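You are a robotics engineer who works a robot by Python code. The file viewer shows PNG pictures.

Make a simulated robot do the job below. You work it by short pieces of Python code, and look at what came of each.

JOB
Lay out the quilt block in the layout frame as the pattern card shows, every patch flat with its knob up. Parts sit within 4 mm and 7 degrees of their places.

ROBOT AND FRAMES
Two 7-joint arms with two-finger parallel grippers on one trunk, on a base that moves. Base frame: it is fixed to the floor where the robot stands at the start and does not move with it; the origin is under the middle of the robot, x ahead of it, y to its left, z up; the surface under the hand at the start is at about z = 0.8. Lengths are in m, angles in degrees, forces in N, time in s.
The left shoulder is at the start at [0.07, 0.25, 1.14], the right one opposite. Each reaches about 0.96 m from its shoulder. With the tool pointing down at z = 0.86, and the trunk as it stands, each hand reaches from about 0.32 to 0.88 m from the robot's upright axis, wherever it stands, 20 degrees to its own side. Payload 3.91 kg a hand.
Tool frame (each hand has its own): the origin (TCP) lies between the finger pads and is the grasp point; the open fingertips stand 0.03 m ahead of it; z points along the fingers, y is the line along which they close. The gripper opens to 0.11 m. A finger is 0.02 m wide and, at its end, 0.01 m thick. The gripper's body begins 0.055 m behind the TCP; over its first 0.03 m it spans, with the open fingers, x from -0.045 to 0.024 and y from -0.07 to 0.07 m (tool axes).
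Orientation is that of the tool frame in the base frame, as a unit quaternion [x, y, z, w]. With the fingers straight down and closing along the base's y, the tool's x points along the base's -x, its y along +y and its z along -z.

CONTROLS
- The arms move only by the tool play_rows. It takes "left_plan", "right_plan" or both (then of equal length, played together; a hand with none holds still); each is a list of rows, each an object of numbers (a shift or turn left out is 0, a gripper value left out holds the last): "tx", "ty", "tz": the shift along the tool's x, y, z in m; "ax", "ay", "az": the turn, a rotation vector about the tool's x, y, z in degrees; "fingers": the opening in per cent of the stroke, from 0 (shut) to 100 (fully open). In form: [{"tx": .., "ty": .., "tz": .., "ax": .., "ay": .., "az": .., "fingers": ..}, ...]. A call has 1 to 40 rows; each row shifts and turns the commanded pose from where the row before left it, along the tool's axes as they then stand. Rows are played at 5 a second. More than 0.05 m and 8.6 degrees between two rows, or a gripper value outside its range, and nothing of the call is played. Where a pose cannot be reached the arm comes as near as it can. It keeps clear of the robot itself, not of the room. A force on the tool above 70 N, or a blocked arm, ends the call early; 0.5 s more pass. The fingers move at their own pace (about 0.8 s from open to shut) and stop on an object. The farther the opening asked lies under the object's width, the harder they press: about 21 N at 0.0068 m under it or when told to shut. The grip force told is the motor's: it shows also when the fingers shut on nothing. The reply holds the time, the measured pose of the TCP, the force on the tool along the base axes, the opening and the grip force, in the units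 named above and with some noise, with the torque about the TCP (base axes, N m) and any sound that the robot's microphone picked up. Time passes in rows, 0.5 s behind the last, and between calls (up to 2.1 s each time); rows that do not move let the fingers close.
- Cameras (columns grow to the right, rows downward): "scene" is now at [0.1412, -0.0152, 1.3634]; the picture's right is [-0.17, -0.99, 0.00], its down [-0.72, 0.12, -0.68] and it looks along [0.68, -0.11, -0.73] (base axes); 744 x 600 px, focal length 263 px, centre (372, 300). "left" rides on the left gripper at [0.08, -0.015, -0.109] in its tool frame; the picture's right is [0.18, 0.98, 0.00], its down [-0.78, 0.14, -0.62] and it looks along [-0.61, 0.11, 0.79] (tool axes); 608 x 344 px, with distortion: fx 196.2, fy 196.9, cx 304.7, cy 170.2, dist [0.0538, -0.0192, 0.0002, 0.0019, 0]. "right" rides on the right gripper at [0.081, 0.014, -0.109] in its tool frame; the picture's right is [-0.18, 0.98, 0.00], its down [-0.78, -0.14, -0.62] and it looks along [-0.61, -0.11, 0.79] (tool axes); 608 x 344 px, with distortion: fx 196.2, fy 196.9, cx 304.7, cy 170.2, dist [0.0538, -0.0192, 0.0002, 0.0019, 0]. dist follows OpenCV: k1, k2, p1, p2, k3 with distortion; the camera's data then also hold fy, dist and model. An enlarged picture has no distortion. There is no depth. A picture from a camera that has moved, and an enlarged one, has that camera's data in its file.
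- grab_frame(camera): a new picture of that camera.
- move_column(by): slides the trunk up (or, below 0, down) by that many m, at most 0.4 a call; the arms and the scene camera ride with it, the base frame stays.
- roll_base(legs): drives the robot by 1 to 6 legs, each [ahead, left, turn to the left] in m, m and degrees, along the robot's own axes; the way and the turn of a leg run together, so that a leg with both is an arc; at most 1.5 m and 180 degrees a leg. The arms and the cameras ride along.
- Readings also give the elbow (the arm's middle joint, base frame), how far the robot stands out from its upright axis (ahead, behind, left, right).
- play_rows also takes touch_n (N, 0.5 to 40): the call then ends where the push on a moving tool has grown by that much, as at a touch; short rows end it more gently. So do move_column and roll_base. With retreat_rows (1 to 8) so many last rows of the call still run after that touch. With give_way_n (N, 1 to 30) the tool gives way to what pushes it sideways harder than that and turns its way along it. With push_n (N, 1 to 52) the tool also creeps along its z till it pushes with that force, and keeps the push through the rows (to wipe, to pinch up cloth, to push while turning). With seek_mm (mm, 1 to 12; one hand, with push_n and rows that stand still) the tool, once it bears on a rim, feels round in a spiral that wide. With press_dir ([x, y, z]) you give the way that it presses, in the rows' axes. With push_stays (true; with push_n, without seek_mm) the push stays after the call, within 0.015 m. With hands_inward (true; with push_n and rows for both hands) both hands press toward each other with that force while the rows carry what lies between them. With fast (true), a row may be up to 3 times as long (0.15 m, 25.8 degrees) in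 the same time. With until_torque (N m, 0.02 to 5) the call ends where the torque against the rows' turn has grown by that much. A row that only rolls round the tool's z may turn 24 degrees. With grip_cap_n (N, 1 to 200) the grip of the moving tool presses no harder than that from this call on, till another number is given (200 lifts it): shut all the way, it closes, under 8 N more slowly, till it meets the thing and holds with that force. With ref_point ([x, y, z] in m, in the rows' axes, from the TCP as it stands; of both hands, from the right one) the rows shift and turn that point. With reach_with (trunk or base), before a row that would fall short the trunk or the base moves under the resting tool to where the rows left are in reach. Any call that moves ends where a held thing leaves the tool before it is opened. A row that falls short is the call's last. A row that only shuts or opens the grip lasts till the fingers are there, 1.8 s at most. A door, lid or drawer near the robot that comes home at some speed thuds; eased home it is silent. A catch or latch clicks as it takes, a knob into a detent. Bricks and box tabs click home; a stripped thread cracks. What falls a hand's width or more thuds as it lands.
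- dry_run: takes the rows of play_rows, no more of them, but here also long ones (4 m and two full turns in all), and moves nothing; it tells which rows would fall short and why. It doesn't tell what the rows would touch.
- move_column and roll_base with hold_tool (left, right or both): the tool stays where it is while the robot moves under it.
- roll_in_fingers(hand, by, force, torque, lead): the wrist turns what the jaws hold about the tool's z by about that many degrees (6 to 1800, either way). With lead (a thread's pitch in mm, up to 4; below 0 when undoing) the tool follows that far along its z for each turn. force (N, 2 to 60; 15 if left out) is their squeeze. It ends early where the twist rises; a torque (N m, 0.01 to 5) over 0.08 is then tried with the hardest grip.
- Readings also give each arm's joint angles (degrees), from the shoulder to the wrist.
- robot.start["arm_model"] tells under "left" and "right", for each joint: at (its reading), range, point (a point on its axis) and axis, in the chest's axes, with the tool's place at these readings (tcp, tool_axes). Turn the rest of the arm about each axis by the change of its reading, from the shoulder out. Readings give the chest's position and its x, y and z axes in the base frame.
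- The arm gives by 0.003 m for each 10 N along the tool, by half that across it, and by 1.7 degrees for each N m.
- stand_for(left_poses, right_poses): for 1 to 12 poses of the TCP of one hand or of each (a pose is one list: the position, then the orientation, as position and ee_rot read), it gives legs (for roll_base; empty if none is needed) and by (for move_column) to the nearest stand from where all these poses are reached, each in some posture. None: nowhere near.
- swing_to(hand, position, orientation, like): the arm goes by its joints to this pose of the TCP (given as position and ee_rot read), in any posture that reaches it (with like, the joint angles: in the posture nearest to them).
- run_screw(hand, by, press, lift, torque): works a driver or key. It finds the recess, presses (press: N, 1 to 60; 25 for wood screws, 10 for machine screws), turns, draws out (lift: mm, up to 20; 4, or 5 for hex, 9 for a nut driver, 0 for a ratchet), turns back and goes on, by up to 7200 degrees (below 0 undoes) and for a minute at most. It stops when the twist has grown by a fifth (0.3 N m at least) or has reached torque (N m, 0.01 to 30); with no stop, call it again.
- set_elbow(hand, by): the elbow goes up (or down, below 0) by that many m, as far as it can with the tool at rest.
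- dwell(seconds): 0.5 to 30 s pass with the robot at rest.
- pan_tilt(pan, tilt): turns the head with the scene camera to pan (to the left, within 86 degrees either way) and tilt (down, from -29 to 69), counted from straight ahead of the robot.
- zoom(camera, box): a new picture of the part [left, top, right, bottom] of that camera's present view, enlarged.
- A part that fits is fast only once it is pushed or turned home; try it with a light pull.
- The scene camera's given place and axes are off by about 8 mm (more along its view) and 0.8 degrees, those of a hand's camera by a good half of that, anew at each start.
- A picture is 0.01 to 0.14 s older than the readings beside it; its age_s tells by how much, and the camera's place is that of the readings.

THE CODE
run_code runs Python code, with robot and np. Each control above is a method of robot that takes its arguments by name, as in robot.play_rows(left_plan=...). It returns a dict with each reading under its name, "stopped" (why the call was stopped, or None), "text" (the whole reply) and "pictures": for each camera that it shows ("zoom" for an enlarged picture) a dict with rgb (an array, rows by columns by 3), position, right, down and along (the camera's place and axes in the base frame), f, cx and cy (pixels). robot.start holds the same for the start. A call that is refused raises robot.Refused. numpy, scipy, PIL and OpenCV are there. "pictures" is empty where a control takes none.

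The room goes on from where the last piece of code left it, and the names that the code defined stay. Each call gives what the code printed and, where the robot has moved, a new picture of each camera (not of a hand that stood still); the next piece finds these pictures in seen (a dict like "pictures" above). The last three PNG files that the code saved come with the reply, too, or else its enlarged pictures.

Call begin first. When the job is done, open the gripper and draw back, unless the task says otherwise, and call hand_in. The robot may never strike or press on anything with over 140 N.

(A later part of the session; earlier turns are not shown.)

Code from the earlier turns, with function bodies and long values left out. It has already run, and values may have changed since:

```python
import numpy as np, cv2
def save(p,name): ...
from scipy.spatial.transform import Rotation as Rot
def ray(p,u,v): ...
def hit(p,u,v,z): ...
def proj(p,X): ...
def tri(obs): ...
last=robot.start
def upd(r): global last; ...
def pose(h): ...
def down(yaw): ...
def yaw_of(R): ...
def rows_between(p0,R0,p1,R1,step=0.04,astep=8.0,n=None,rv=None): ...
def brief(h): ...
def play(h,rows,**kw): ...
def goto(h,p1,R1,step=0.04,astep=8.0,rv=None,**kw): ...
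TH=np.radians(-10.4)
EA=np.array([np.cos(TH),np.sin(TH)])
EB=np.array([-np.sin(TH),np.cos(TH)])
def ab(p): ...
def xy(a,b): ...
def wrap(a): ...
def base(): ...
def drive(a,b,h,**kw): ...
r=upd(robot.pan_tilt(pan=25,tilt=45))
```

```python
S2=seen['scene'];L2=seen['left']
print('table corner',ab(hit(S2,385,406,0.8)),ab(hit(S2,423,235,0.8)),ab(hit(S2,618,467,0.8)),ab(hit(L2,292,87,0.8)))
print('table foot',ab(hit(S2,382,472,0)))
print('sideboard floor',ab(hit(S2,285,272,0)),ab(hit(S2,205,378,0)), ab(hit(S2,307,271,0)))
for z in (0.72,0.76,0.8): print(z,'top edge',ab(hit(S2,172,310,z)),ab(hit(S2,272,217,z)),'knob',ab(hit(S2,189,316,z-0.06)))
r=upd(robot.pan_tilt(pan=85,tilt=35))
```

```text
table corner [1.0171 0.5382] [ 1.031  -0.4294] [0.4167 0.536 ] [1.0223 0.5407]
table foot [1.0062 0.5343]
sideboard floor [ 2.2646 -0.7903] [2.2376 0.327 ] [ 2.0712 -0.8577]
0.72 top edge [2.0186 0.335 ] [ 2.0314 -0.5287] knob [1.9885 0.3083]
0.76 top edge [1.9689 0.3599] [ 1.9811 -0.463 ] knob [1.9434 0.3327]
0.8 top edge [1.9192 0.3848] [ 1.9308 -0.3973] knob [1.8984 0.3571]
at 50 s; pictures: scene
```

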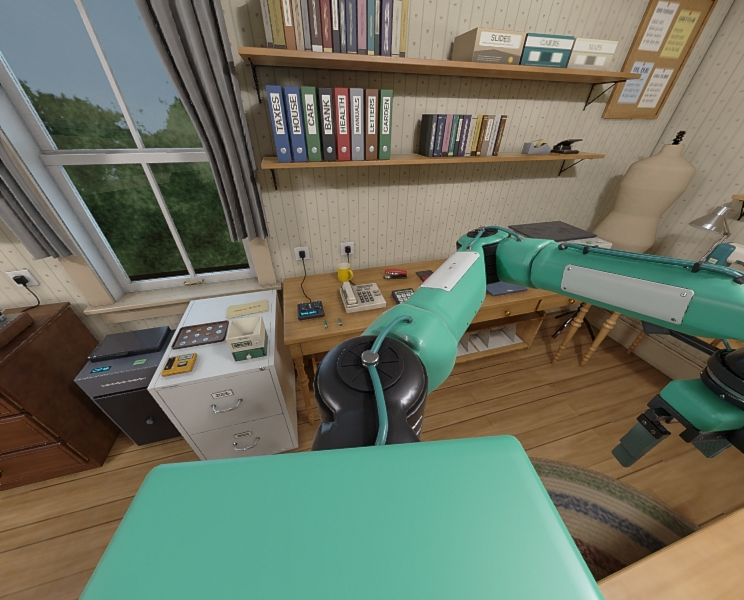

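```python
r=drive(1.30,0.86,-145)
if not r['stopped']: r=drive(1.43,0.5,-180)
if not r['stopped']: r=drive(1.41,0.05,-180)
r=upd(robot.pan_tilt(pan=0,tilt=55)); print(r['text'])
```

```text
[ -0.07    0.374 -44.9  ] -> [   1.2965    0.8619 -144.9   ]
[ -0.018   0.391 -35.1  ] -> [   1.4355    0.5022 -179.8   ]
[ 0.026  0.452 -0.2  ] -> [   1.4055    0.0472 -179.9   ]
t: 60.8
left_position: [0.9042, -0.3402, 1.2515]
left_ee_rot: [-0.643, 0.766, 0.002, -0.003]
left_force: [-0.3, 0.1, -0.2]
left_torque: [0.01, 0.0, 0.02]
left_opening: 0.1099
left_grasp_force: 0.0
left_joint angles: [92.2, 52.8, -75.0, 123.9, 100.2, -103.0, -17.2]
left_elbow: [0.9782, -0.6949, 1.3549]
right_position: [0.9819, 0.0933, 1.25]
right_ee_rot: [-0.641, 0.768, 0.0, 0.001]
right_force: [0.4, 0.5, 0.0]
right_torque: [-0.02, -0.01, 0.01]
right_opening: 0.11
right_grasp_force: 0.1
right_joint angles: [94.7, 53.0, -78.0, 123.5, -78.9, 101.5, -18.1]
right_elbow: [1.1756, 0.4019, 1.3673]
trunk travel left (down, up): [-0.775, 0.165]
robot x, y, heading: [1.3909, -0.2072, 169.7]
stands out: [0.531, 0.29, 0.632, 0.632]
chest position: [1.3894, -0.2042, 1.3415]
chest axes: [[-0.9839, 0.1786, -0.0035], [-0.1786, -0.9839, 0.0], [-0.0035, 0.0006, 1.0]]
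head pan, tilt: [0.1, 54.9]
at 61 s; pictures: scene, right, left
```

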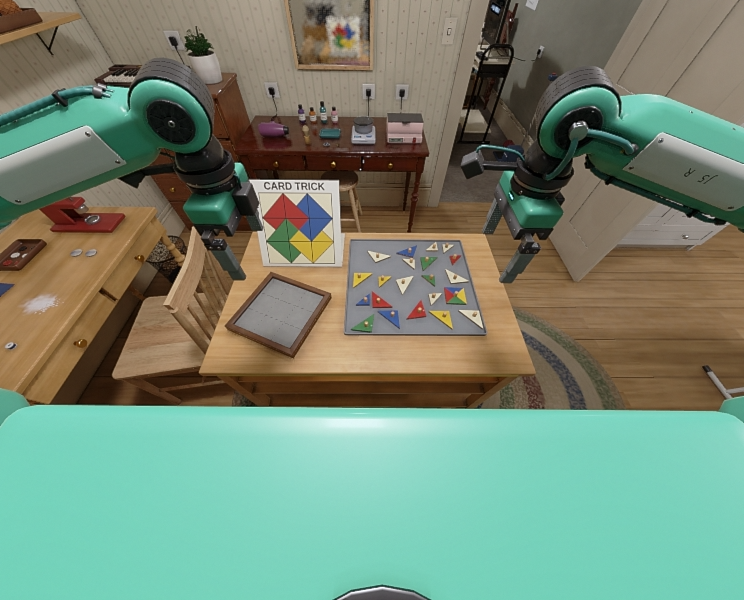

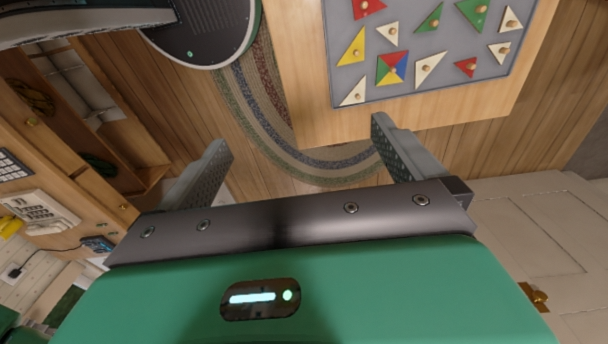

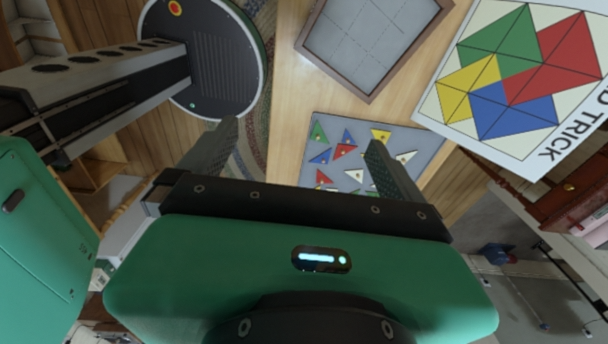

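```python
def rel(ah,le,z):
    x,y,h=last['robot x, y, heading']; c,s=np.cos(np.radians(h)),np.sin(np.radians(h))
    return np.array([x+c*ah-s*le,y+s*ah+c*le,z])
def head(): return last['robot x, y, heading'][2]
def P(a,b,z): return np.r_[xy(a,b),z]
r=goto('left',rel(0.40,0.30,1.25),down(head()-40)); brief('left')
r=goto('right',rel(0.50,-0.25,1.22),down(head()-40)); brief('right')
r=drive(1.375,-0.03,-158)
r=upd(robot.move_column(by=-0.12)); 
r=upd(robot.pan_tilt(pan=-15,tilt=50)); print(r['text'])
```

```text
left [ 0.9442 -0.4314  1.2488] yaw 130.0 z-axis [ 0.0008  0.0018 -1.    ] F [0.9, -0.1, 0.9] open 0.1099 gf 0.0 q [92.3, 69.6, -73.4, 132.3, 103.3, -103.0, 24.6] elbow [1.0617, -0.7726, 1.3511]
right [0.944  0.1294 1.2189] yaw 129.8 z-axis [-0.001   0.0027 -1.    ] F [0.4, -0.3, -0.1] open 0.11 gf 0.1 q [89.1, 54.6, -77.9, 117.5, -85.5, 100.2, -77.0] elbow [1.1857, 0.4075, 1.3414]
[ 0.045  0.07  21.9  ] -> [   1.3788   -0.0296 -157.9   ]
t: 69.6
left_position: [1.0152, -0.6526, 1.1294]
left_ee_rot: [0.97, -0.244, 0.0, -0.001]
left_force: [0.0, 0.6, 0.1]
left_torque: [0.02, -0.07, 0.01]
left_opening: 0.1099
left_grasp_force: 0.1
left_joint angles: [91.2, 69.6, -73.0, 132.5, 102.7, -102.9, 24.5]
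left_elbow: [1.2544, -0.9243, 1.2334]
right_position: [0.8088, -0.133, 1.0991]
right_ee_rot: [0.969, -0.246, -0.001, 0.001]
right_force: [0.4, 0.5, 0.3]
right_torque: [0.0, 0.04, 0.01]
right_opening: 0.11
right_grasp_force: 0.0
right_joint angles: [88.5, 54.6, -77.5, 117.4, -85.7, 100.2, -77.0]
right_elbow: [0.9282, 0.2128, 1.2191]
trunk travel left (down, up): [-0.657, 0.283]
robot x, y, heading: [1.3508, -0.2779, -168.3]
stands out: [0.559, 0.29, 0.693, 0.64]
chest position: [1.3473, -0.2773, 1.2231]
chest axes: [[-0.9797, -0.2003, -0.0032], [0.2003, -0.9797, -0.0002], [-0.0031, -0.0009, 1.0]]
head pan, tilt: [-15.1, 50.0]
at 70 s; pictures: scene, right, left
```

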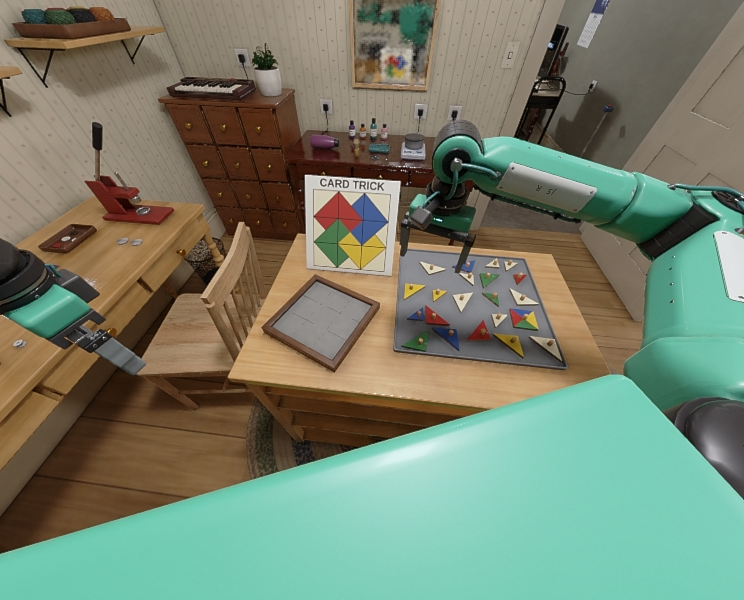

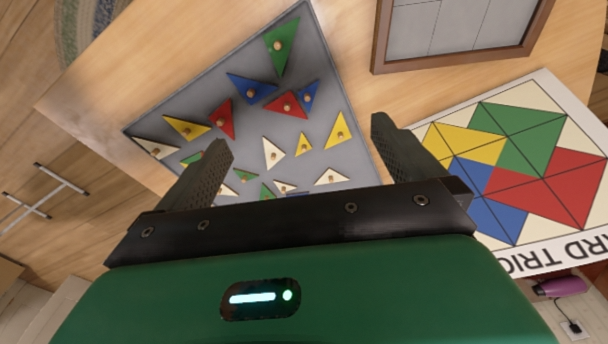

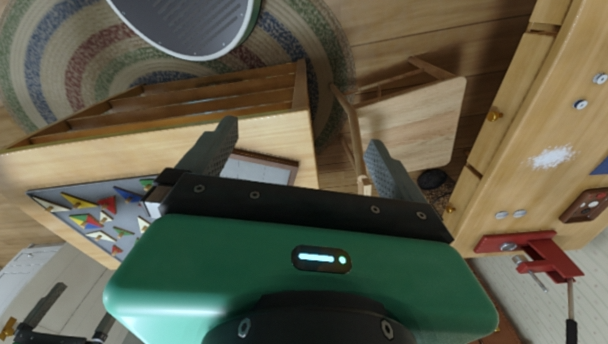

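```python
S3=seen['scene']
r=robot.zoom(camera='scene',box=[255,265,390,375]); Z=r['pictures']['zoom']; save(Z,'a.png'); ZS=Z
c=hit(S3,np.array([314,381,335,262]),np.array([275,304,367,327]),0.82); print(c,c.mean(0),ab(c))
FC=c.mean(0)
def cur_yaw():
    p,R=pose('right'); g=head()%360-(last['right_joint angles'][6]+117)
    return g+wrap(yaw_of(R)-g)
def mv(p1,yaw=None,step=0.04,astep=8.0,**kw):
    p,R=pose('right'); y0=cur_yaw()
    if yaw is None: yaw=y0
    p1=np.array(p1,float); dy=yaw-y0
    n=int(max(1,np.ceil(np.linalg.norm(p1-p)/step),np.ceil(abs(dy)/astep)))
    rows=[];Rc=R;pc=p
    for i in range(1,n+1):
        pn=p+(p1-p)*i/n; Rn=down(y0+dy*i/n)
        rows+=rows_between(pc,Rc,pn,Rn,n=1); pc,Rc=pn,Rn
    return play('right',rows,**kw)
def fwd(yaw): return np.array([np.cos(np.radians(yaw)),np.sin(np.radians(yaw)),0])
print(cur_yaw())
def zoomR(box):
    r=robot.zoom(camera='right',box=[float(b) for b in box]); return r['pictures']['zoom']
y=190
r=mv(np.r_[FC[:2],1.05]+0.0*fwd(y),y)
r=mv(np.r_[FC[:2],0.98]-0.02*fwd(y),y); brief('right')
Z=zoomR([160,0,480,181]); save(Z,'b.png'); print({k:v for k,v in Z.items() if k!='rgb'})
```

```text
[[ 0.5751 -0.4369  0.82  ]
 [ 0.7131 -0.2235  0.82  ]
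 [ 0.9113 -0.3572  0.82  ]
 [ 0.7764 -0.5674  0.82  ]] [ 0.744  -0.3963  0.82  ] [[ 0.6446 -0.3259]
 [ 0.7417 -0.0911]
 [ 0.9609 -0.1869]
 [ 0.8661 -0.4179]]
151.51061582178266
right [ 0.7636 -0.3939  0.979 ] yaw -170.0 z-axis [ 0.  0. -1.] F [-0.7, -0.4, 0.0] open 0.11 gf 0.2 q [81.1, 16.7, -86.3, 87.7, -98.7, 90.7, -107.7] elbow [0.8375, -0.0248, 1.1687]
{'position': array([ 0.8446, -0.3949,  1.0865]), 'right': array([-0.0047, -1.    , -0.001 ]), 'down': array([-0.7878,  0.0031,  0.6159]), 'along': array([-0.6159,  0.0036, -0.7878]), 'f': 382.9, 'cx': 277.1, 'cy': 323.2, 'age_s': 0.097}
at 72 s; pictures: scene, right, a.png, b.png
```

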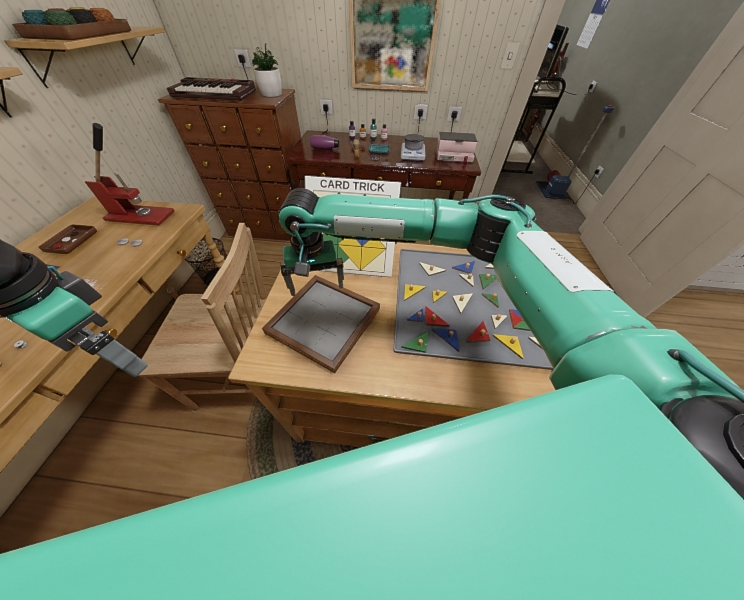

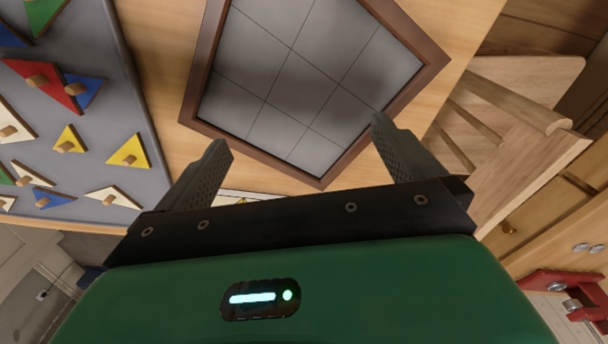

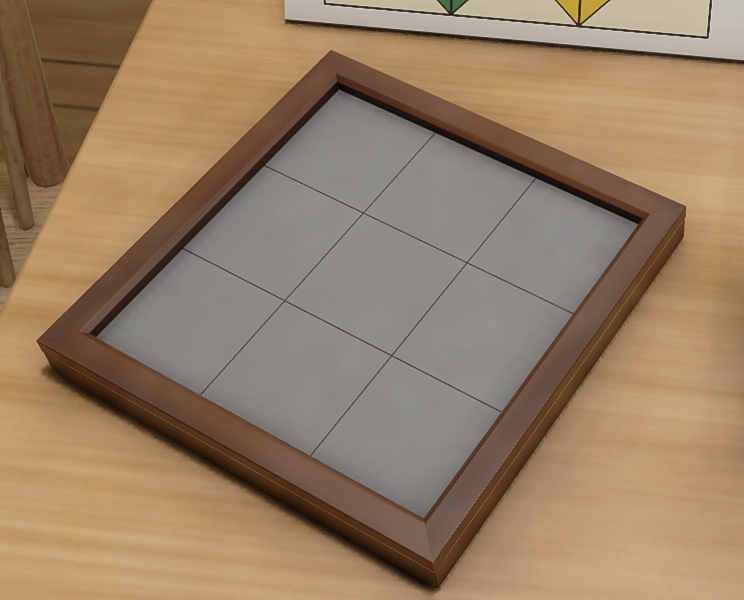

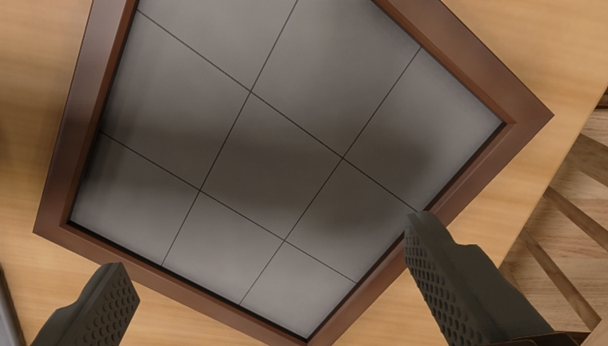

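```python
cal=[]
def snap(box=[190,0,450,147]):
    r=upd(robot.dwell(seconds=0.5))
    Z=zoomR(box); Z['tcp']=np.array(last['right_position']); Z['rot']=np.array(last['right_ee_rot']); Z['q']=np.array(last['right_joint angles']); return Z
for y,z,off in [(215,0.99,0.0),(215,0.92,0.02),(170,0.93,0.02),(125,1.0,-0.01),(80,0.93,0.02),(35,0.99,0.0),(-10,0.93,0.02),(-50,0.98,0.0)]:
    r=mv(np.r_[FC[:2],z]+off*fwd(y),y)
    if r['stopped']: break
    brief('right'); cal.append(snap())
def mosaic(ims,nc=2):
    ims=[i['rgb'] if isinstance(i,dict) else i for i in ims]
    h=max(i.shape[0] for i in ims); w=max(i.shape[1] for i in ims); nr=(len(ims)+nc-1)//nc
    M=np.zeros((h*nr,w*nc,3),np.uint8)
    for k,i in enumerate(ims): M[(k//nc)*h:(k//nc)*h+i.shape[0],(k%nc)*w:(k%nc)*w+i.shape[1]]=i
    return M
save(mosaic(cal),'a.png')
for Z in cal:
    R=Rot.from_quat(Z['rot']); print(R.inv().apply(Z['position']-Z['tcp']),R.inv().apply(Z['along']))
```

```text
right [ 0.7439 -0.3958  0.9903] yaw -144.7 z-axis [-0.0007 -0.0044 -1.    ] F [0.1, -0.4, 1.1] open 0.11 gf 0.1 q [82.9, 16.1, -86.7, 84.1, -97.1, 90.3, -135.9] elbow [0.8354, -0.0335, 1.1806]
right [ 0.7254 -0.4068  0.9175] yaw -144.8 z-axis [ 0.  0. -1.] F [-1.1, -0.2, -0.6] open 0.11 gf 0.1 q [78.1, 13.0, -89.8, 76.5, -100.8, 84.7, -139.6] elbow [0.8417, -0.0545, 1.1468]
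right [ 0.7251 -0.3928  0.9316] yaw 169.9 z-axis [ 0.0036 -0.0043 -1.    ] F [0.2, 0.2, -0.7] open 0.11 gf 0.0 q [77.6, 15.2, -87.0, 79.1, -101.7, 87.1, -94.5] elbow [0.8436, -0.0359, 1.1425]
right [ 0.7512 -0.4061  1.0008] yaw 124.7 z-axis [ 0.0019  0.008  -1.    ] F [0.3, -0.4, 0.4] open 0.11 gf 0.1 q [80.9, 14.5, -82.3, 84.1, -99.5, 94.6, -44.5] elbow [0.8359, -0.0452, 1.1685]
right [ 0.7468 -0.3756  0.9298] yaw 79.7 z-axis [-0.002  -0.0069 -1.    ] F [0.8, 0.7, 0.6] open 0.11 gf 0.0 q [72.9, 18.2, -81.6, 85.6, -106.6, 91.1, -2.1] elbow [0.8489, -0.0144, 1.1163]
right [ 0.743  -0.3972  0.9902] yaw 34.7 z-axis [ 0.0013  0.0025 -1.    ] F [-0.3, -0.9, -0.6] open 0.11 gf 0.1 q [75.7, 14.6, -75.9, 83.9, -105.2, 98.6, 43.2] elbow [0.8434, -0.0413, 1.1313]
right [ 0.7637 -0.399   0.929 ] yaw -9.9 z-axis [ 0.0003  0.004  -1.    ] F [-0.9, -1.0, -0.2] open 0.11 gf 0.1 q [68.3, 14.3, -75.3, 85.6, -111.9, 96.9, 88.6] elbow [0.857, -0.0395, 1.0836]
right [ 0.7444 -0.3966  0.9817] yaw -50.2 z-axis [-0.0045 -0.0001 -1.    ] F [0.4, 0.8, 0.3] open 0.11 gf 0.1 q [71.7, 13.9, -71.0, 84.2, -109.9, 101.7, 127.0] elbow [0.8499, -0.0436, 1.1044]
[ 0.079   0.0132 -0.1074] [-0.6058 -0.1086  0.7881]
[ 0.0801  0.0151 -0.1092] [-0.6046 -0.1091  0.789 ]
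[ 0.0824  0.0164 -0.1085] [-0.6056 -0.1104  0.7881]
[ 0.0796  0.0145 -0.1072] [-0.6034 -0.1096  0.7898]
[ 0.0804  0.0153 -0.1071] [-0.6055 -0.1093  0.7884]
[ 0.0806  0.0133 -0.1081] [-0.6052 -0.1094  0.7886]
[ 0.0818  0.0153 -0.1102] [-0.6073 -0.1115  0.7866]
[ 0.0802  0.0146 -0.1071] [-0.6049 -0.1071  0.789 ]
at 88 s; pictures: scene, right, a.png
```

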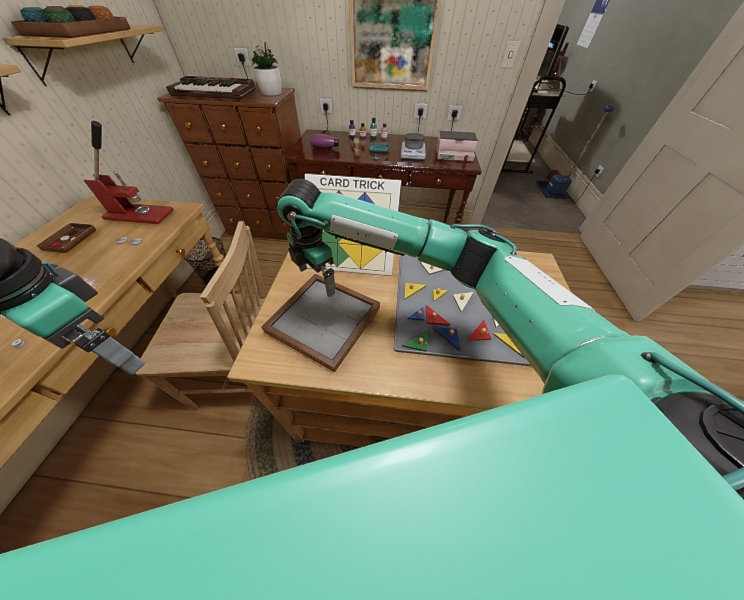

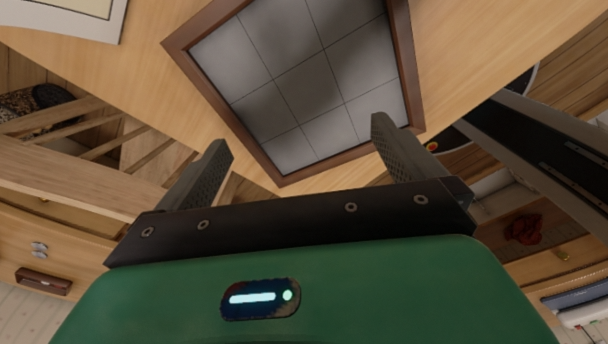

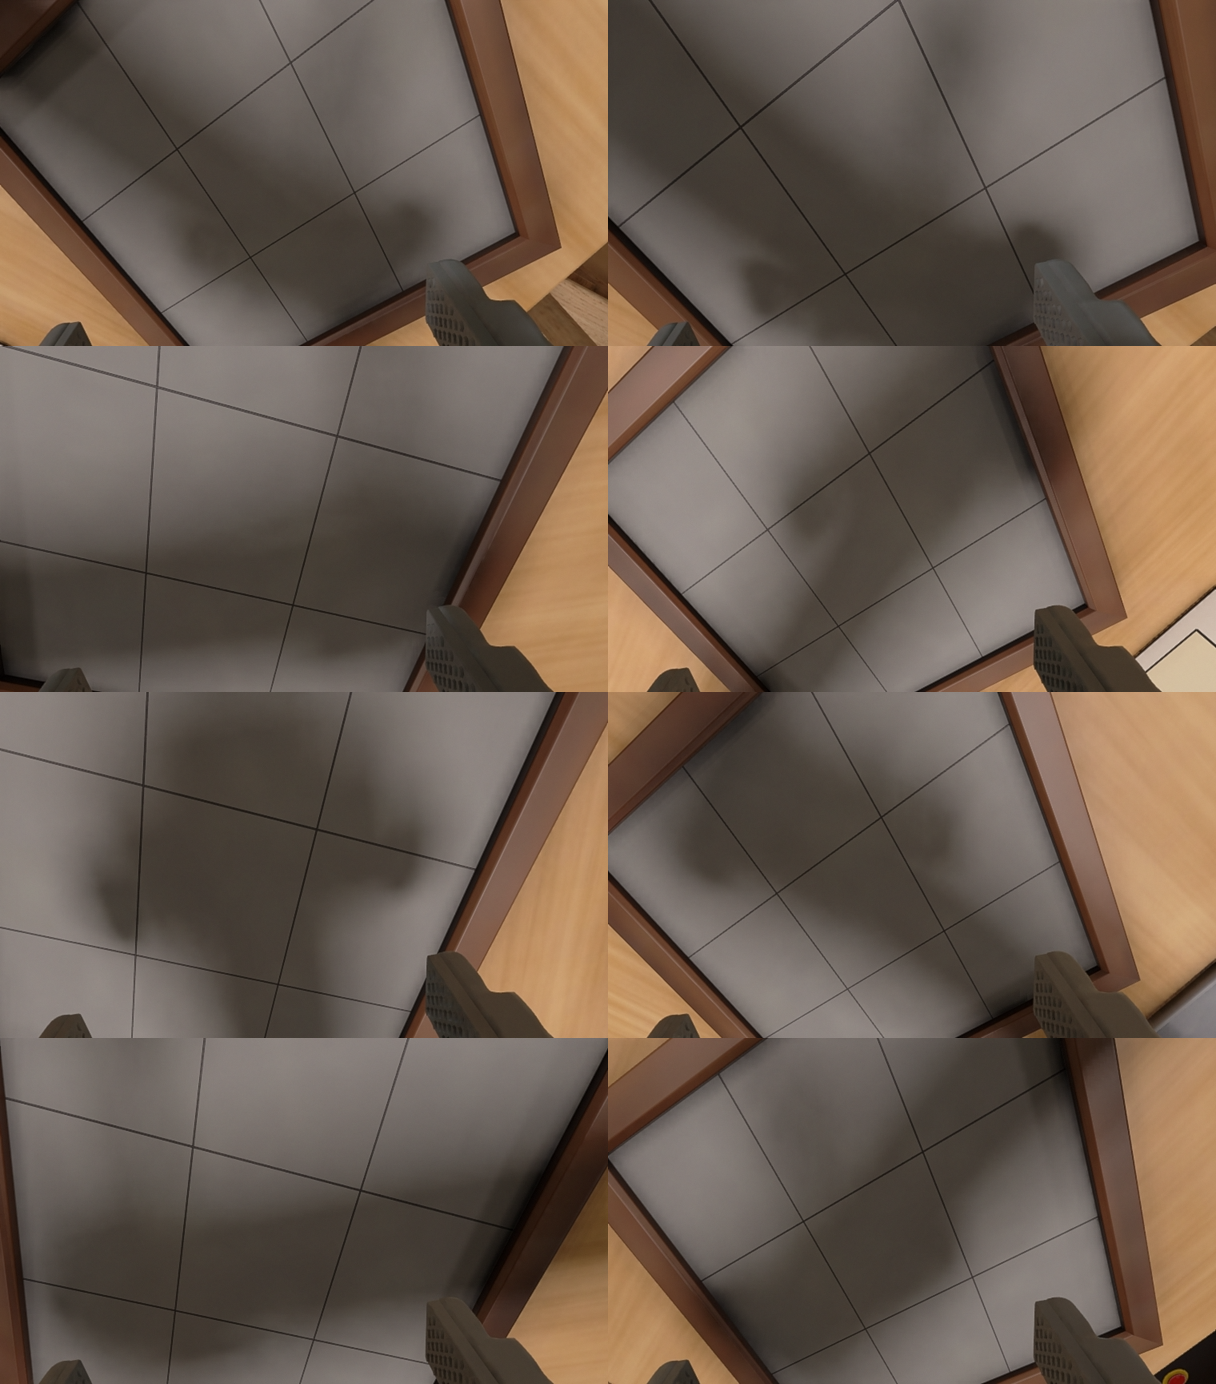

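```python
from scipy.optimize import least_squares
from scipy import ndimage as ndi
g=hit(ZS,np.array([363,467,392,286]),np.array([212,263,355,300]),0.812); print(g, np.linalg.norm(g-np.roll(g,1,0),axis=1))
eu=(g[1]-g[0]+g[2]-g[3]); fy0=np.degrees(np.arctan2(eu[1],eu[0])); print(fy0)
def FW(F,u,v,dz=0):
    # F=[x,y,z,yaw of u (deg),cell]; u,v in cells from the centre
    c,s=np.cos(np.radians(F[3])),np.sin(np.radians(F[3])); u=np.asarray(u,float)*F[4]; v=np.asarray(v,float)*F[4]
    return np.stack([F[0]+c*u-s*v,F[1]+s*u+c*v,F[2]+dz+0*u+0*v],-1)
F0=np.r_[g.mean(0),fy0,0.07]
def corr(p,c):
    M=np.stack([p['right'],p['down'],p['along']],1); U,_,Vt=np.linalg.svd(M); M=U@Vt
    q=dict(p); q['position']=p['position']+M@c[:3]; M2=M@Rot.from_rotvec(c[3:6]).as_matrix()
    q['right'],q['down'],q['along']=M2.T; return q
def gray(p): return p['rgb'].astype(np.float32).mean(2)
def grid_pts(p,F,win=20):
    G=np.log(gray(p)+5); G1=ndi.gaussian_filter(G,0.9); Bg=ndi.median_filter(G1,9); D=Bg-G1
    rgb=p['rgb'].astype(float); sat=ndi.gaussian_filter((rgb[...,0]-rgb[...,2])/(rgb.sum(2)+10),2)
    out=[]
    for k,(ax,val) in enumerate([(0,-.5),(0,.5),(1,-.5),(1,.5)]):
        pts=[]
        for t in np.linspace(-1.3,1.3,53):
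            if abs(abs(t)-.5)<0.12: continue
            X=FW(F,[val,val],[t,t+.01]) if ax==0 else FW(F,[t,t+.01],[val,val])
            a,b=proj(p,X); d=(b-a)/np.linalg.norm(b-a); n=np.array([-d[1],d[0]])
            s=np.arange(-win,win+.01,0.25); Q=a+s[:,None]*n
            if Q[:,0].min()<4 or Q[:,1].min()<4 or Q[:,0].max()>G.shape[1]-5 or Q[:,1].max()>G.shape[0]-5: continue
            pr=sum(ndi.map_coordinates(D,(Q+j*d)[:,::-1].T,order=1) for j in (-2,-1,0,1,2))/5
            i=pr.argmax()
            if pr[i]<0.06 or i<6 or i>len(s)-7: continue
            w=np.clip(pr[i-6:i+7]-0.3*pr[i],0,None); q=a+(w@s[i-6:i+7]/w.sum())*n
            if sat[int(q[1]),int(q[0])]>0.13: continue
            pts.append(q)
        pts=np.array(pts)
        if len(pts)>=6:
            best=None
            for i in range(len(pts)):
                for j in range(i+3,len(pts)):
                    d=pts[j]-pts[i]; n=np.array([-d[1],d[0]])/np.linalg.norm(d); m=abs((pts-pts[i])@n)<0.8
                    if best is None or m.sum()>best.sum(): best=m
            for q in pts[best]: out.append([ax,val,*q])
    return np.array(out)
def grid_res(p,F,gp):
    X=hit(p,gp[:,2],gp[:,3],F[2])[:,:2]-F[:2]; c,s=np.cos(np.radians(F[3])),np.sin(np.radians(F[3]))
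    uv=np.stack([X@[c,s],X@[-s,c]],1)
    return (uv[np.arange(len(gp)),gp[:,0].astype(int)]-gp[:,1]*F[4])*1000
GP=[grid_pts(p,F0,30) for p in cal]; print([len(x) for x in GP])
def fun(x): return np.concatenate([grid_res(corr(p,x[5:]),x[:5],gp) for p,gp in zip(cal,GP)]+[x[5:8]/0.005,x[8:]/0.008])
s=least_squares(fun,np.r_[F0,np.zeros(6)],loss='soft_l1',x_scale=[1e-3]*3+[1,1e-3]+[1e-3]*6); F=s.x[:5]; C=s.x[5:]
print(F,C[:3],np.degrees(C[3:]),np.std(s.fun))
for p,gp in zip(cal,GP):
    e=grid_res(corr(p,C),F,gp); print([round(e[gp[:,0]==a].mean(),2) for a in (0,1)],round(e.std(),2))
```

```text
[[ 0.695  -0.4077  0.812 ]
 [ 0.7346 -0.3485  0.812 ]
 [ 0.7925 -0.3865  0.812 ]
 [ 0.7537 -0.4452  0.812 ]] [0.0697 0.0713 0.0693 0.0703]
56.353779865735376
[111, 57, 50, 99, 85, 158, 148, 156]
[ 0.7569 -0.395   0.7601 56.7349  0.0699] [ 0.0039 -0.0311  0.053 ] [-0.0246  0.2744  0.5095] 0.6754665453411165
[np.float64(-0.77), np.float64(0.83)] 0.75
code18:52: RuntimeWarning: Mean of empty slice.
  e=grid_res(corr(p,C),F,gp); print([round(e[gp[:,0]==a].mean(),2) for a in (0,1)],round(e.std(),2))
numpy/_core/_methods.py:144: RuntimeWarning: invalid value encountered in scalar divide
  ret = ret.dtype.type(ret / rcount)
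[np.float64(nan), np.float64(0.48)] 0.26
[np.float64(-0.4), np.float64(-1.15)] 0.28
[np.float64(-0.22), np.float64(-0.69)] 0.26
[np.float64(0.14), np.float64(nan)] 0.12
[np.float64(-0.36), np.float64(-0.21)] 0.12
[np.float64(0.35), np.float64(0.1)] 0.33
[np.float64(0.62), np.float64(-0.27)] 0.48
at 88 s; pictures: none, as the robot has not moved
```

```python
A=[];B=[]
for i in range(6):
    Z=snap(); A.append(np.r_[Z['position'],Z['along']]); B.append(Z['tcp'])
print(np.array(A)); print(np.array(B))
Z1=zoomR([190,0,450,147]);Z2=zoomR([190,0,450,147]); print(Z1['position'],Z2['position'])
F=F0.copy(); F[:2]=[0.7569,-0.395]
for it,win in enumerate([30,8]):
    GP=[grid_pts(corr(p,C if it else np.zeros(6)),F,win) for p in cal]; print([len(x) for x in GP])
    def fun(x): return np.concatenate([grid_res(corr(p,x[5:]),x[:5],gp) for p,gp in zip(cal,GP)]+[x[5:8]/0.001,x[8:]/0.008])
    s=least_squares(fun,np.r_[F,np.zeros(6)],x_scale=[1e-3]*3+[1,1e-3]+[1e-3]*6); F=s.x[:5]; C=s.x[5:]
    print(F,C[:3],np.degrees(C[3:]),np.std(s.fun))
for p,gp in zip(cal,GP):
    e=grid_res(corr(p,C),F,gp); print([float(round(e[gp[:,0]==a].mean(),2)) for a in (0,1)],round(e.std(),2))
```

```text
[[ 0.7047 -0.3256  1.0887  0.3019 -0.5327 -0.7906]
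 [ 0.7047 -0.3256  1.0887  0.3019 -0.5327 -0.7906]
 [ 0.7047 -0.3256  1.0887  0.3019 -0.5327 -0.7906]
 [ 0.7047 -0.3256  1.0887  0.3019 -0.5327 -0.7906]
 [ 0.7047 -0.3256  1.0887  0.3019 -0.5327 -0.7906]
 [ 0.7047 -0.3256  1.0887  0.3019 -0.5327 -0.7906]]
[[ 0.7444 -0.3965  0.9814]
 [ 0.7444 -0.3965  0.9814]
 [ 0.7444 -0.3965  0.9814]
 [ 0.7444 -0.3965  0.9814]
 [ 0.7444 -0.3965  0.9814]
 [ 0.7444 -0.3965  0.9814]]
[ 0.7047 -0.3256  1.0887] [ 0.7047 -0.3256  1.0887]
[157, 109, 145, 159, 141, 150, 134, 153]
[ 0.7571 -0.3951  0.8194 56.8754  0.0704] [0.004  0.0053 0.0049] [-0.1517  0.3065  0.3884] 0.6334968855436737
[155, 134, 141, 167, 144, 162, 147, 162]
[ 0.7571 -0.395   0.82   56.9746  0.0702] [0.0041 0.0053 0.005 ] [-0.1954  0.3168  0.2608] 0.6260440429144161
[-0.64, 1.15] 0.9
[0.24, 0.62] 0.27
[-0.27, -0.96] 0.37
[-0.36, -0.25] 0.21
[0.56, -0.12] 0.35
[-0.41, -0.17] 0.15
[0.2, 0.39] 0.3
[0.71, -0.46] 0.62
at 91 s; pictures: scene, 100_zoom.png, 101_zoom.png, 102_zoom.png
```

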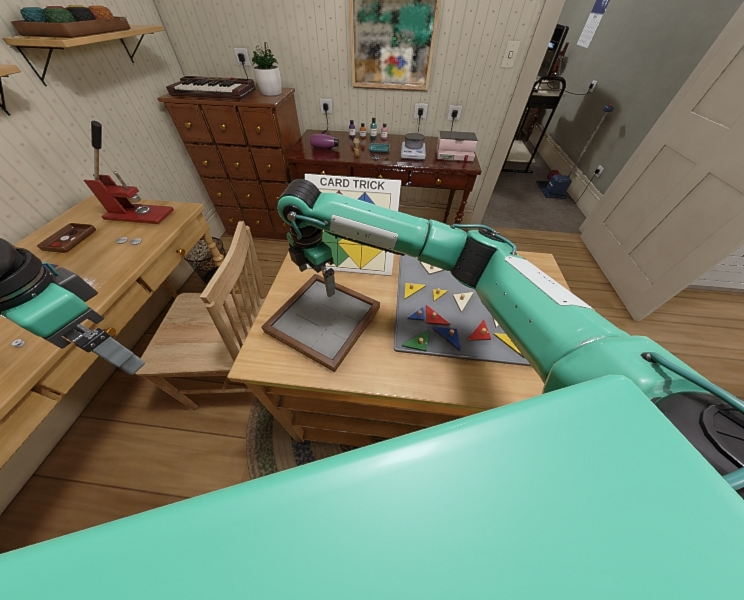

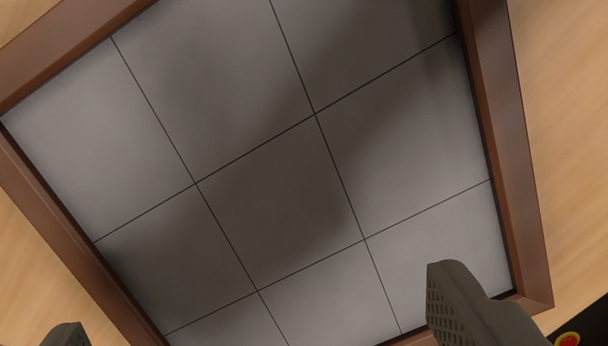

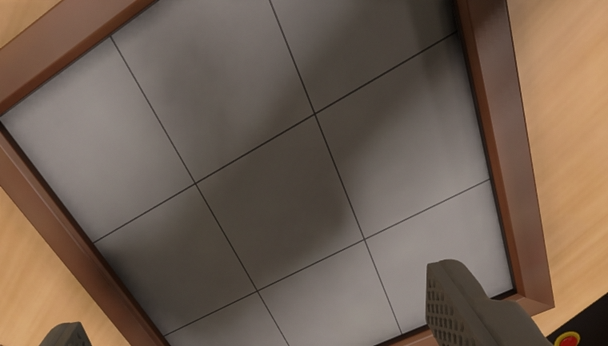

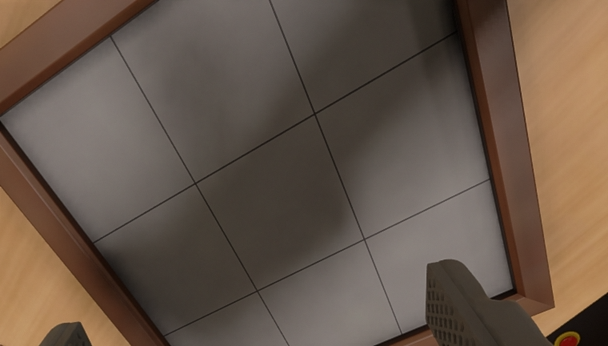

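```python
# nominal mount
Ms=[];ts=[]
for Z in cal:
    R=Rot.from_quat(Z['rot']); ts.append(R.inv().apply(Z['position']-Z['tcp'])); Ms.append(R.inv().as_matrix()@np.stack([Z['right'],Z['down'],Z['along']],1))
tm=np.mean(ts,0); U,_,Vt=np.linalg.svd(np.mean(Ms,0)); Mm=U@Vt; print(tm,Mm)
def from_tcp(Z):
    q=dict(Z); R=Rot.from_quat(Z['rot']); q['position']=Z['tcp']+R.apply(tm); q['right'],q['down'],q['along']=(R.as_matrix()@Mm).T; return q
for name,cs in [('cam',cal),('tcp',[from_tcp(Z) for Z in cal])]:
    def fun(x): return np.concatenate([grid_res(corr(p,x[5:]),x[:5],gp) for p,gp in zip(cs,GP)]+[x[5:8]/0.001,x[8:]/0.008])
    s=least_squares(fun,np.r_[F,np.zeros(6)],x_scale=[1e-3]*3+[1,1e-3]+[1e-3]*6)
    print(name,s.x[:5],s.x[5:8],np.degrees(s.x[8:]),np.std(s.fun))
# per-view full pose from grid only
for p,gp in zip(cal,GP):
    pc=corr(p,C)
    s=least_squares(lambda c: grid_res(corr(pc,c),F,gp),np.zeros(6),x_scale=[1e-3]*6)
    q=corr(pc,s.x); M=np.stack([pc['right'],pc['down'],pc['along']],1)
    pt=corr(from_tcp(p),C)
    print('dpos',(q['position']-pc['position'])*1000,'drot',np.degrees(M@s.x[3:]),'rms %.3f'%np.std(s.fun),'tcp-cam',(pt['position']-pc['position'])*1000)
```

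```text
[ 0.0805  0.0147 -0.1081] [[-0.1787 -0.7757 -0.6053]
 [ 0.9839 -0.1413 -0.1094]
 [-0.0007 -0.6151  0.7885]]
cam [ 0.7571 -0.395   0.82   56.9746  0.0702] [0.0041 0.0053 0.005 ] [-0.1954  0.3168  0.2608] 0.6260440431964669
tcp [ 0.7571 -0.3947  0.8214 56.6585  0.0702] [0.0071 0.004  0.0035] [-0.6689 -0.377   0.2508] 0.5191402439759476
dpos [ 2.1539 -1.8099  0.4214] drot [ 0.3404  0.1441 -0.0745] rms 0.020 tcp-cam [ 2.1064 -0.3844  0.7214]
dpos [ 0.8892 -1.5394 -1.1452] drot [ 0.2205  0.1891 -0.0849] rms 0.033 tcp-cam [ 0.1053  0.5151 -1.0646]
dpos [-1.5161 -1.1783 -0.4682] drot [ 0.4512 -0.1695 -0.1946] rms 0.022 tcp-cam [-1.5467  1.9965 -0.4013]
dpos [-2.051  -1.5095  1.1252] drot [ 0.3008 -0.4048 -0.0506] rms 0.017 tcp-cam [ 0.3593 -0.8469  0.8791]
dpos [-2.3584 -0.3081 -0.2968] drot [-0.0193 -0.4903 -0.041 ] rms 0.014 tcp-cam [ 0.5552 -0.227   0.9735]
dpos [-0.8561  2.175   0.56  ] drot [-0.3556 -0.1513 -0.0361] rms 0.019 tcp-cam [-0.7539  1.2478  0.0121]
dpos [ 1.3233  0.8372 -1.7405] drot [-0.3521  0.1503 -0.0547] rms 0.015 tcp-cam [ 1.1965 -0.7854 -2.1355]
dpos [0.6494 1.5364 1.125 ] drot [-0.3003  0.2965 -0.1934] rms 0.018 tcp-cam [-0.1835  0.3158  0.9998]
at 91 s; pictures: none, as the robot has not moved
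```

```python
def camM(p): 
    M=np.stack([p['right'],p['down'],p['along']],1); U,_,Vt=np.linalg.svd(M); return U@Vt
def Fr(F): return Rot.from_euler('z',F[3],degrees=True).as_matrix()
def pnp_grid(p,F,gp):
    s=least_squares(lambda c: grid_res(corr(p,c),F,gp),np.zeros(6),x_scale=[1e-3]*6); return corr(p,s.x)
REL=[]
for p,gp in zip(cal,GP):
    q=pnp_grid(corr(p,C),F,gp); REL.append((Fr(F).T@(q['position']-F[:3])/F[4],Fr(F).T@camM(q)))
def he_res(x,cs,REL):
    Fx=x[:5]; out=[]
    Rf=Fr(Fx)@Rot.from_rotvec([x[11],x[12],0]).as_matrix()
    for p,(t,M) in zip(cs,REL):
        q=corr(p,x[5:11]); out+=list((Fx[:3]+Rf@t*Fx[4]-q['position'])/0.0007)+list(Rot.from_matrix(Rf@M@camM(q).T).as_rotvec()/np.radians(0.12))
    return np.r_[out,x[5:8]/0.004,x[8:11]/0.01]
for name,cs in [('cam',cal),('tcp',[from_tcp(Z) for Z in cal])]:
    s=least_squares(he_res,np.r_[F,C,0,0],args=(cs,REL),x_scale=[1e-3]*3+[1,1e-3]+[1e-3]*8)
    print(name,s.x[:5],s.x[5:8],np.degrees(s.x[8:]),'tool',Mm@s.x[5:8]); print((s.fun[:-6].reshape(-1,6)*([.7]*3+[.12]*3)).round(2))
r=mv(np.r_[FC[:2],0.95],120)
fin=[]
for o in (100,50,20,0):
    r=play('right',[dict(fingers=o)]); Z=snap([215,60,415,173]); Z['open']=last['right_opening']; fin.append(Z); print(Z['open'])
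save(mosaic(fin),'a.png')
```

```text
cam [ 0.7567 -0.3949  0.8264 57.4413  0.0685] [0.0053 0.0065 0.0055] [-0.2464  0.2274 -0.2833  0.0226  0.0179] tool [-0.0093  0.0037  0.0004]
[[ 1.02 -0.21 -0.32 -0.01 -0.04  0.02]
 [ 0.24  0.2  -0.11 -0.13 -0.    0.01]
 [-0.8   0.68  0.22  0.05 -0.05 -0.1 ]
 [-0.46  0.11  0.16  0.08 -0.03  0.04]
 [-0.53 -0.94  0.5   0.07 -0.07  0.05]
 [ 0.5   0.74 -0.12 -0.01  0.09  0.06]
 [ 0.74 -0.83 -0.96  0.04  0.09  0.04]
 [-0.7   0.24  0.64 -0.06 -0.   -0.1 ]]
tcp [ 0.7571 -0.3947  0.8206 56.8223  0.0701] [0.0062 0.0053 0.0047] [-0.2492 -0.1507  0.2025  0.0576  0.0304] tool [-0.008   0.0048  0.0004]
[[-0.59  0.45 -0.36 -0.08 -0.02 -0.01]
 [ 0.05 -0.11 -0.04 -0.12 -0.02 -0.01]
 [ 0.75 -0.99 -0.05  0.19 -0.03 -0.02]
 [-0.5   0.66  0.22 -0.02 -0.08  0.03]
 [-0.74 -0.18 -1.15  0.11  0.02 -0.02]
 [ 1.27 -0.31  0.64 -0.02  0.13  0.07]
 [ 0.02  0.09  0.53 -0.12  0.    0.02]
 [-0.27  0.4   0.21  0.06 -0.04 -0.06]]
0.11
0.0551
0.0224
0.0004
at 100 s; pictures: scene, right, a.png
```

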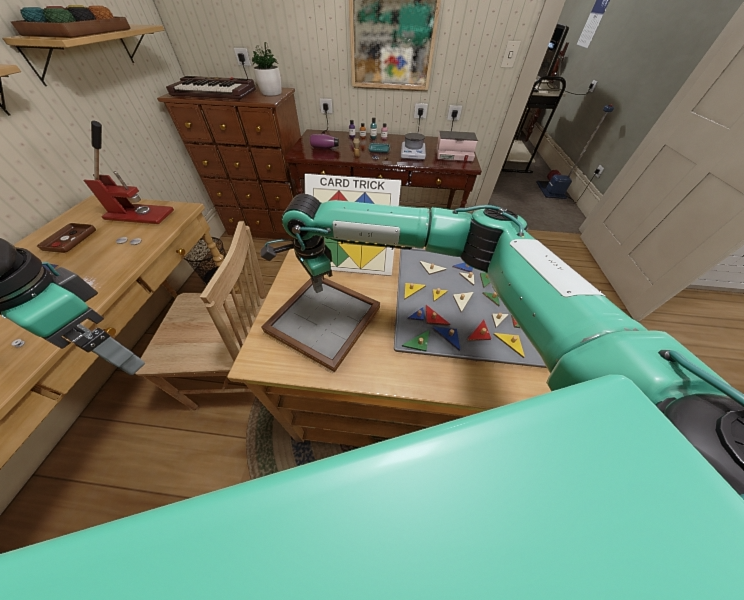

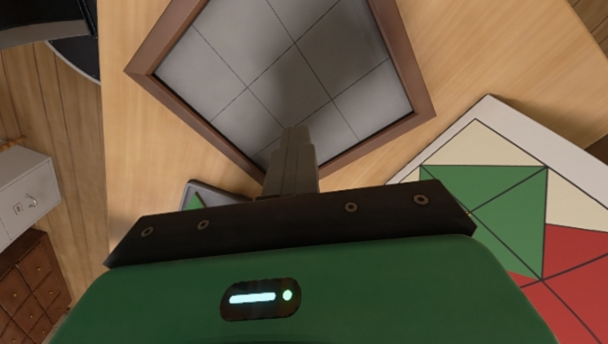

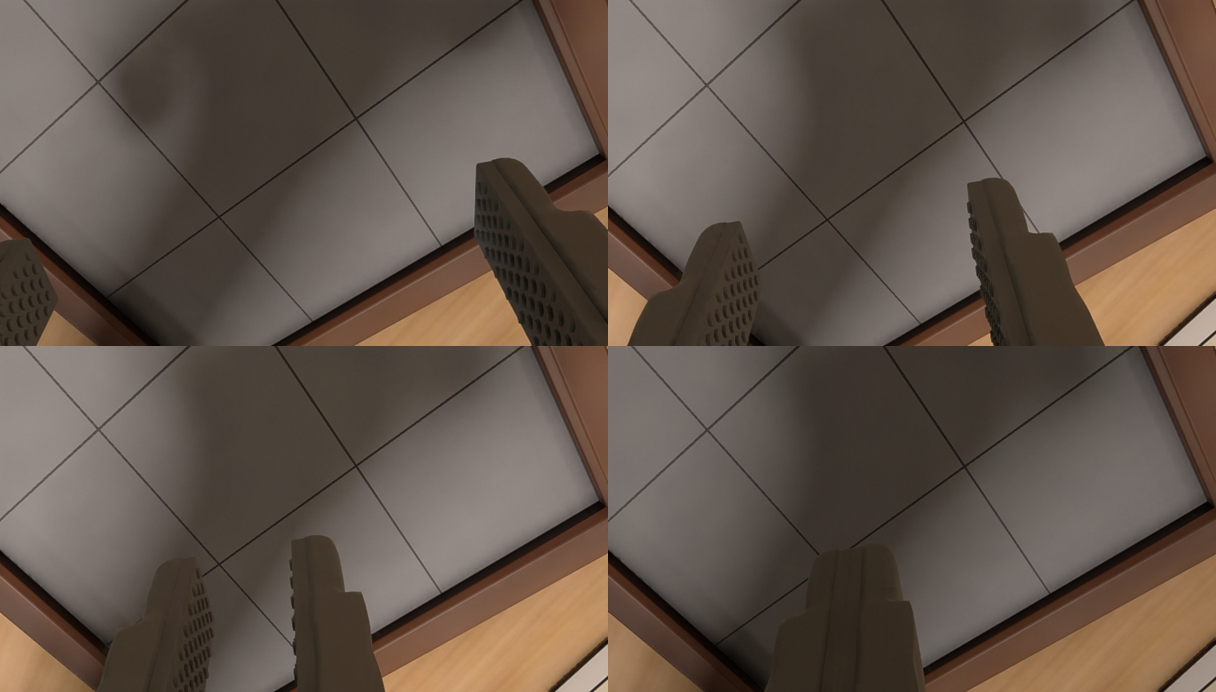

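```python
def toolcam(Z,c):
    q=dict(Z); q['position']=tm.copy(); q['right'],q['down'],q['along']=Mm.T; return corr(q,c)
Cc=np.r_[0.0058,0.0059,0.0051,np.radians([-0.25,0.04,-0.04])]
for Z,pts in zip(fin[:3],[[(477,163),(475,232),(27,238),(58,297)],[(967-608,182),(740-608,221)],[(291,540-346),(194,558-346)]]):
    q=toolcam(Z,Cc); pts=np.array(pts); print(Z['open'],q['position'],hit(q,pts[:,0],pts[:,1],0.03))
r=mv([0.7571,-0.3948,0.875],120); brief('right')
r=mv([0.7571,-0.3948,0.835],120,step=0.002,touch_n=2.0); print(r['text'])
T0=snap([215,30,415,143]); brief('right'); save(T0,'a.png')
```

```text
0.11 [ 0.0718  0.019  -0.1077] [[ 0.0077  0.0564  0.03  ]
 [-0.011   0.0564  0.03  ]
 [ 0.0078 -0.057   0.03  ]
 [-0.011  -0.0565  0.03  ]]
0.0551 [ 0.0718  0.019  -0.1077] [[ 0.0079  0.0284  0.03  ]
 [ 0.0076 -0.0289  0.03  ]]
0.0224 [ 0.0718  0.019  -0.1077] [[ 0.0077  0.0118  0.03  ]
 [ 0.0073 -0.0129  0.03  ]]
right [ 0.7542 -0.3956  0.8758] yaw 120.1 z-axis [-0.002  -0.0035 -1.    ] F [0.1, 0.5, 0.8] open 0.0004 gf 16.3 q [73.0, 15.3, -88.6, 82.0, -106.1, 84.4, -41.2] elbow [0.848, -0.0359, 1.1086]
STOPPED: stopped in row 15 (right hand): the force on the tool changed by as much as was asked; the commanded pose now lies on the row's line, as far along as the tool got
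t: 105.4
left_position: [1.0165, -0.6547, 1.1286]
left_ee_rot: [0.97, -0.244, -0.001, -0.001]
left_force: [0.0, 0.2, -0.5]
left_torque: [-0.01, 0.0, 0.02]
left_opening: 0.1099
left_grasp_force: 0.1
left_joint angles: [88.5, 69.1, -69.4, 132.4, 102.7, -104.3, 25.0]
left_elbow: [1.2516, -0.9258, 1.2265]
right_position: [0.7553, -0.3946, 0.8495]
right_ee_rot: [0.866, -0.499, 0.0, 0.002]
right_force: [-0.7, 0.0, 0.6]
right_torque: [0.02, -0.02, -0.01]
right_opening: 0.0004
right_grasp_force: 16.0
right_joint angles: [71.3, 14.9, -89.7, 80.5, -107.5, 82.4, -41.8]
right_elbow: [0.8551, -0.0366, 1.0956]
right joints allow a turn about the tool's z of: [240.0, -130.0]
trunk travel left (down, up): [-0.656, 0.284]
robot x, y, heading: [1.3508, -0.2779, -168.3]
stands out: [0.669, 0.29, 0.694, 0.401]
chest position: [1.3484, -0.2784, 1.2218]
chest axes: [[-0.9797, -0.2003, -0.0037], [0.2003, -0.9797, -0.0013], [-0.0034, -0.002, 1.0]]
head pan, tilt: [-15.1, 50.0]
stopped in row 15 (right hand): the force on the tool changed by as much as was asked; the commanded pose now lies on the row's line, as far along as the tool got
right [ 0.7554 -0.3947  0.8495] yaw 120.1 z-axis [-0.002  -0.0035 -1.    ] F [0.0, -1.1, -0.5] open 0.0004 gf 16.1 q [71.3, 14.9, -89.7, 80.5, -107.5, 82.4, -41.8] elbow [0.8551, -0.0366, 1.0956]
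at 106 s; pictures: scene, right, a.png
```

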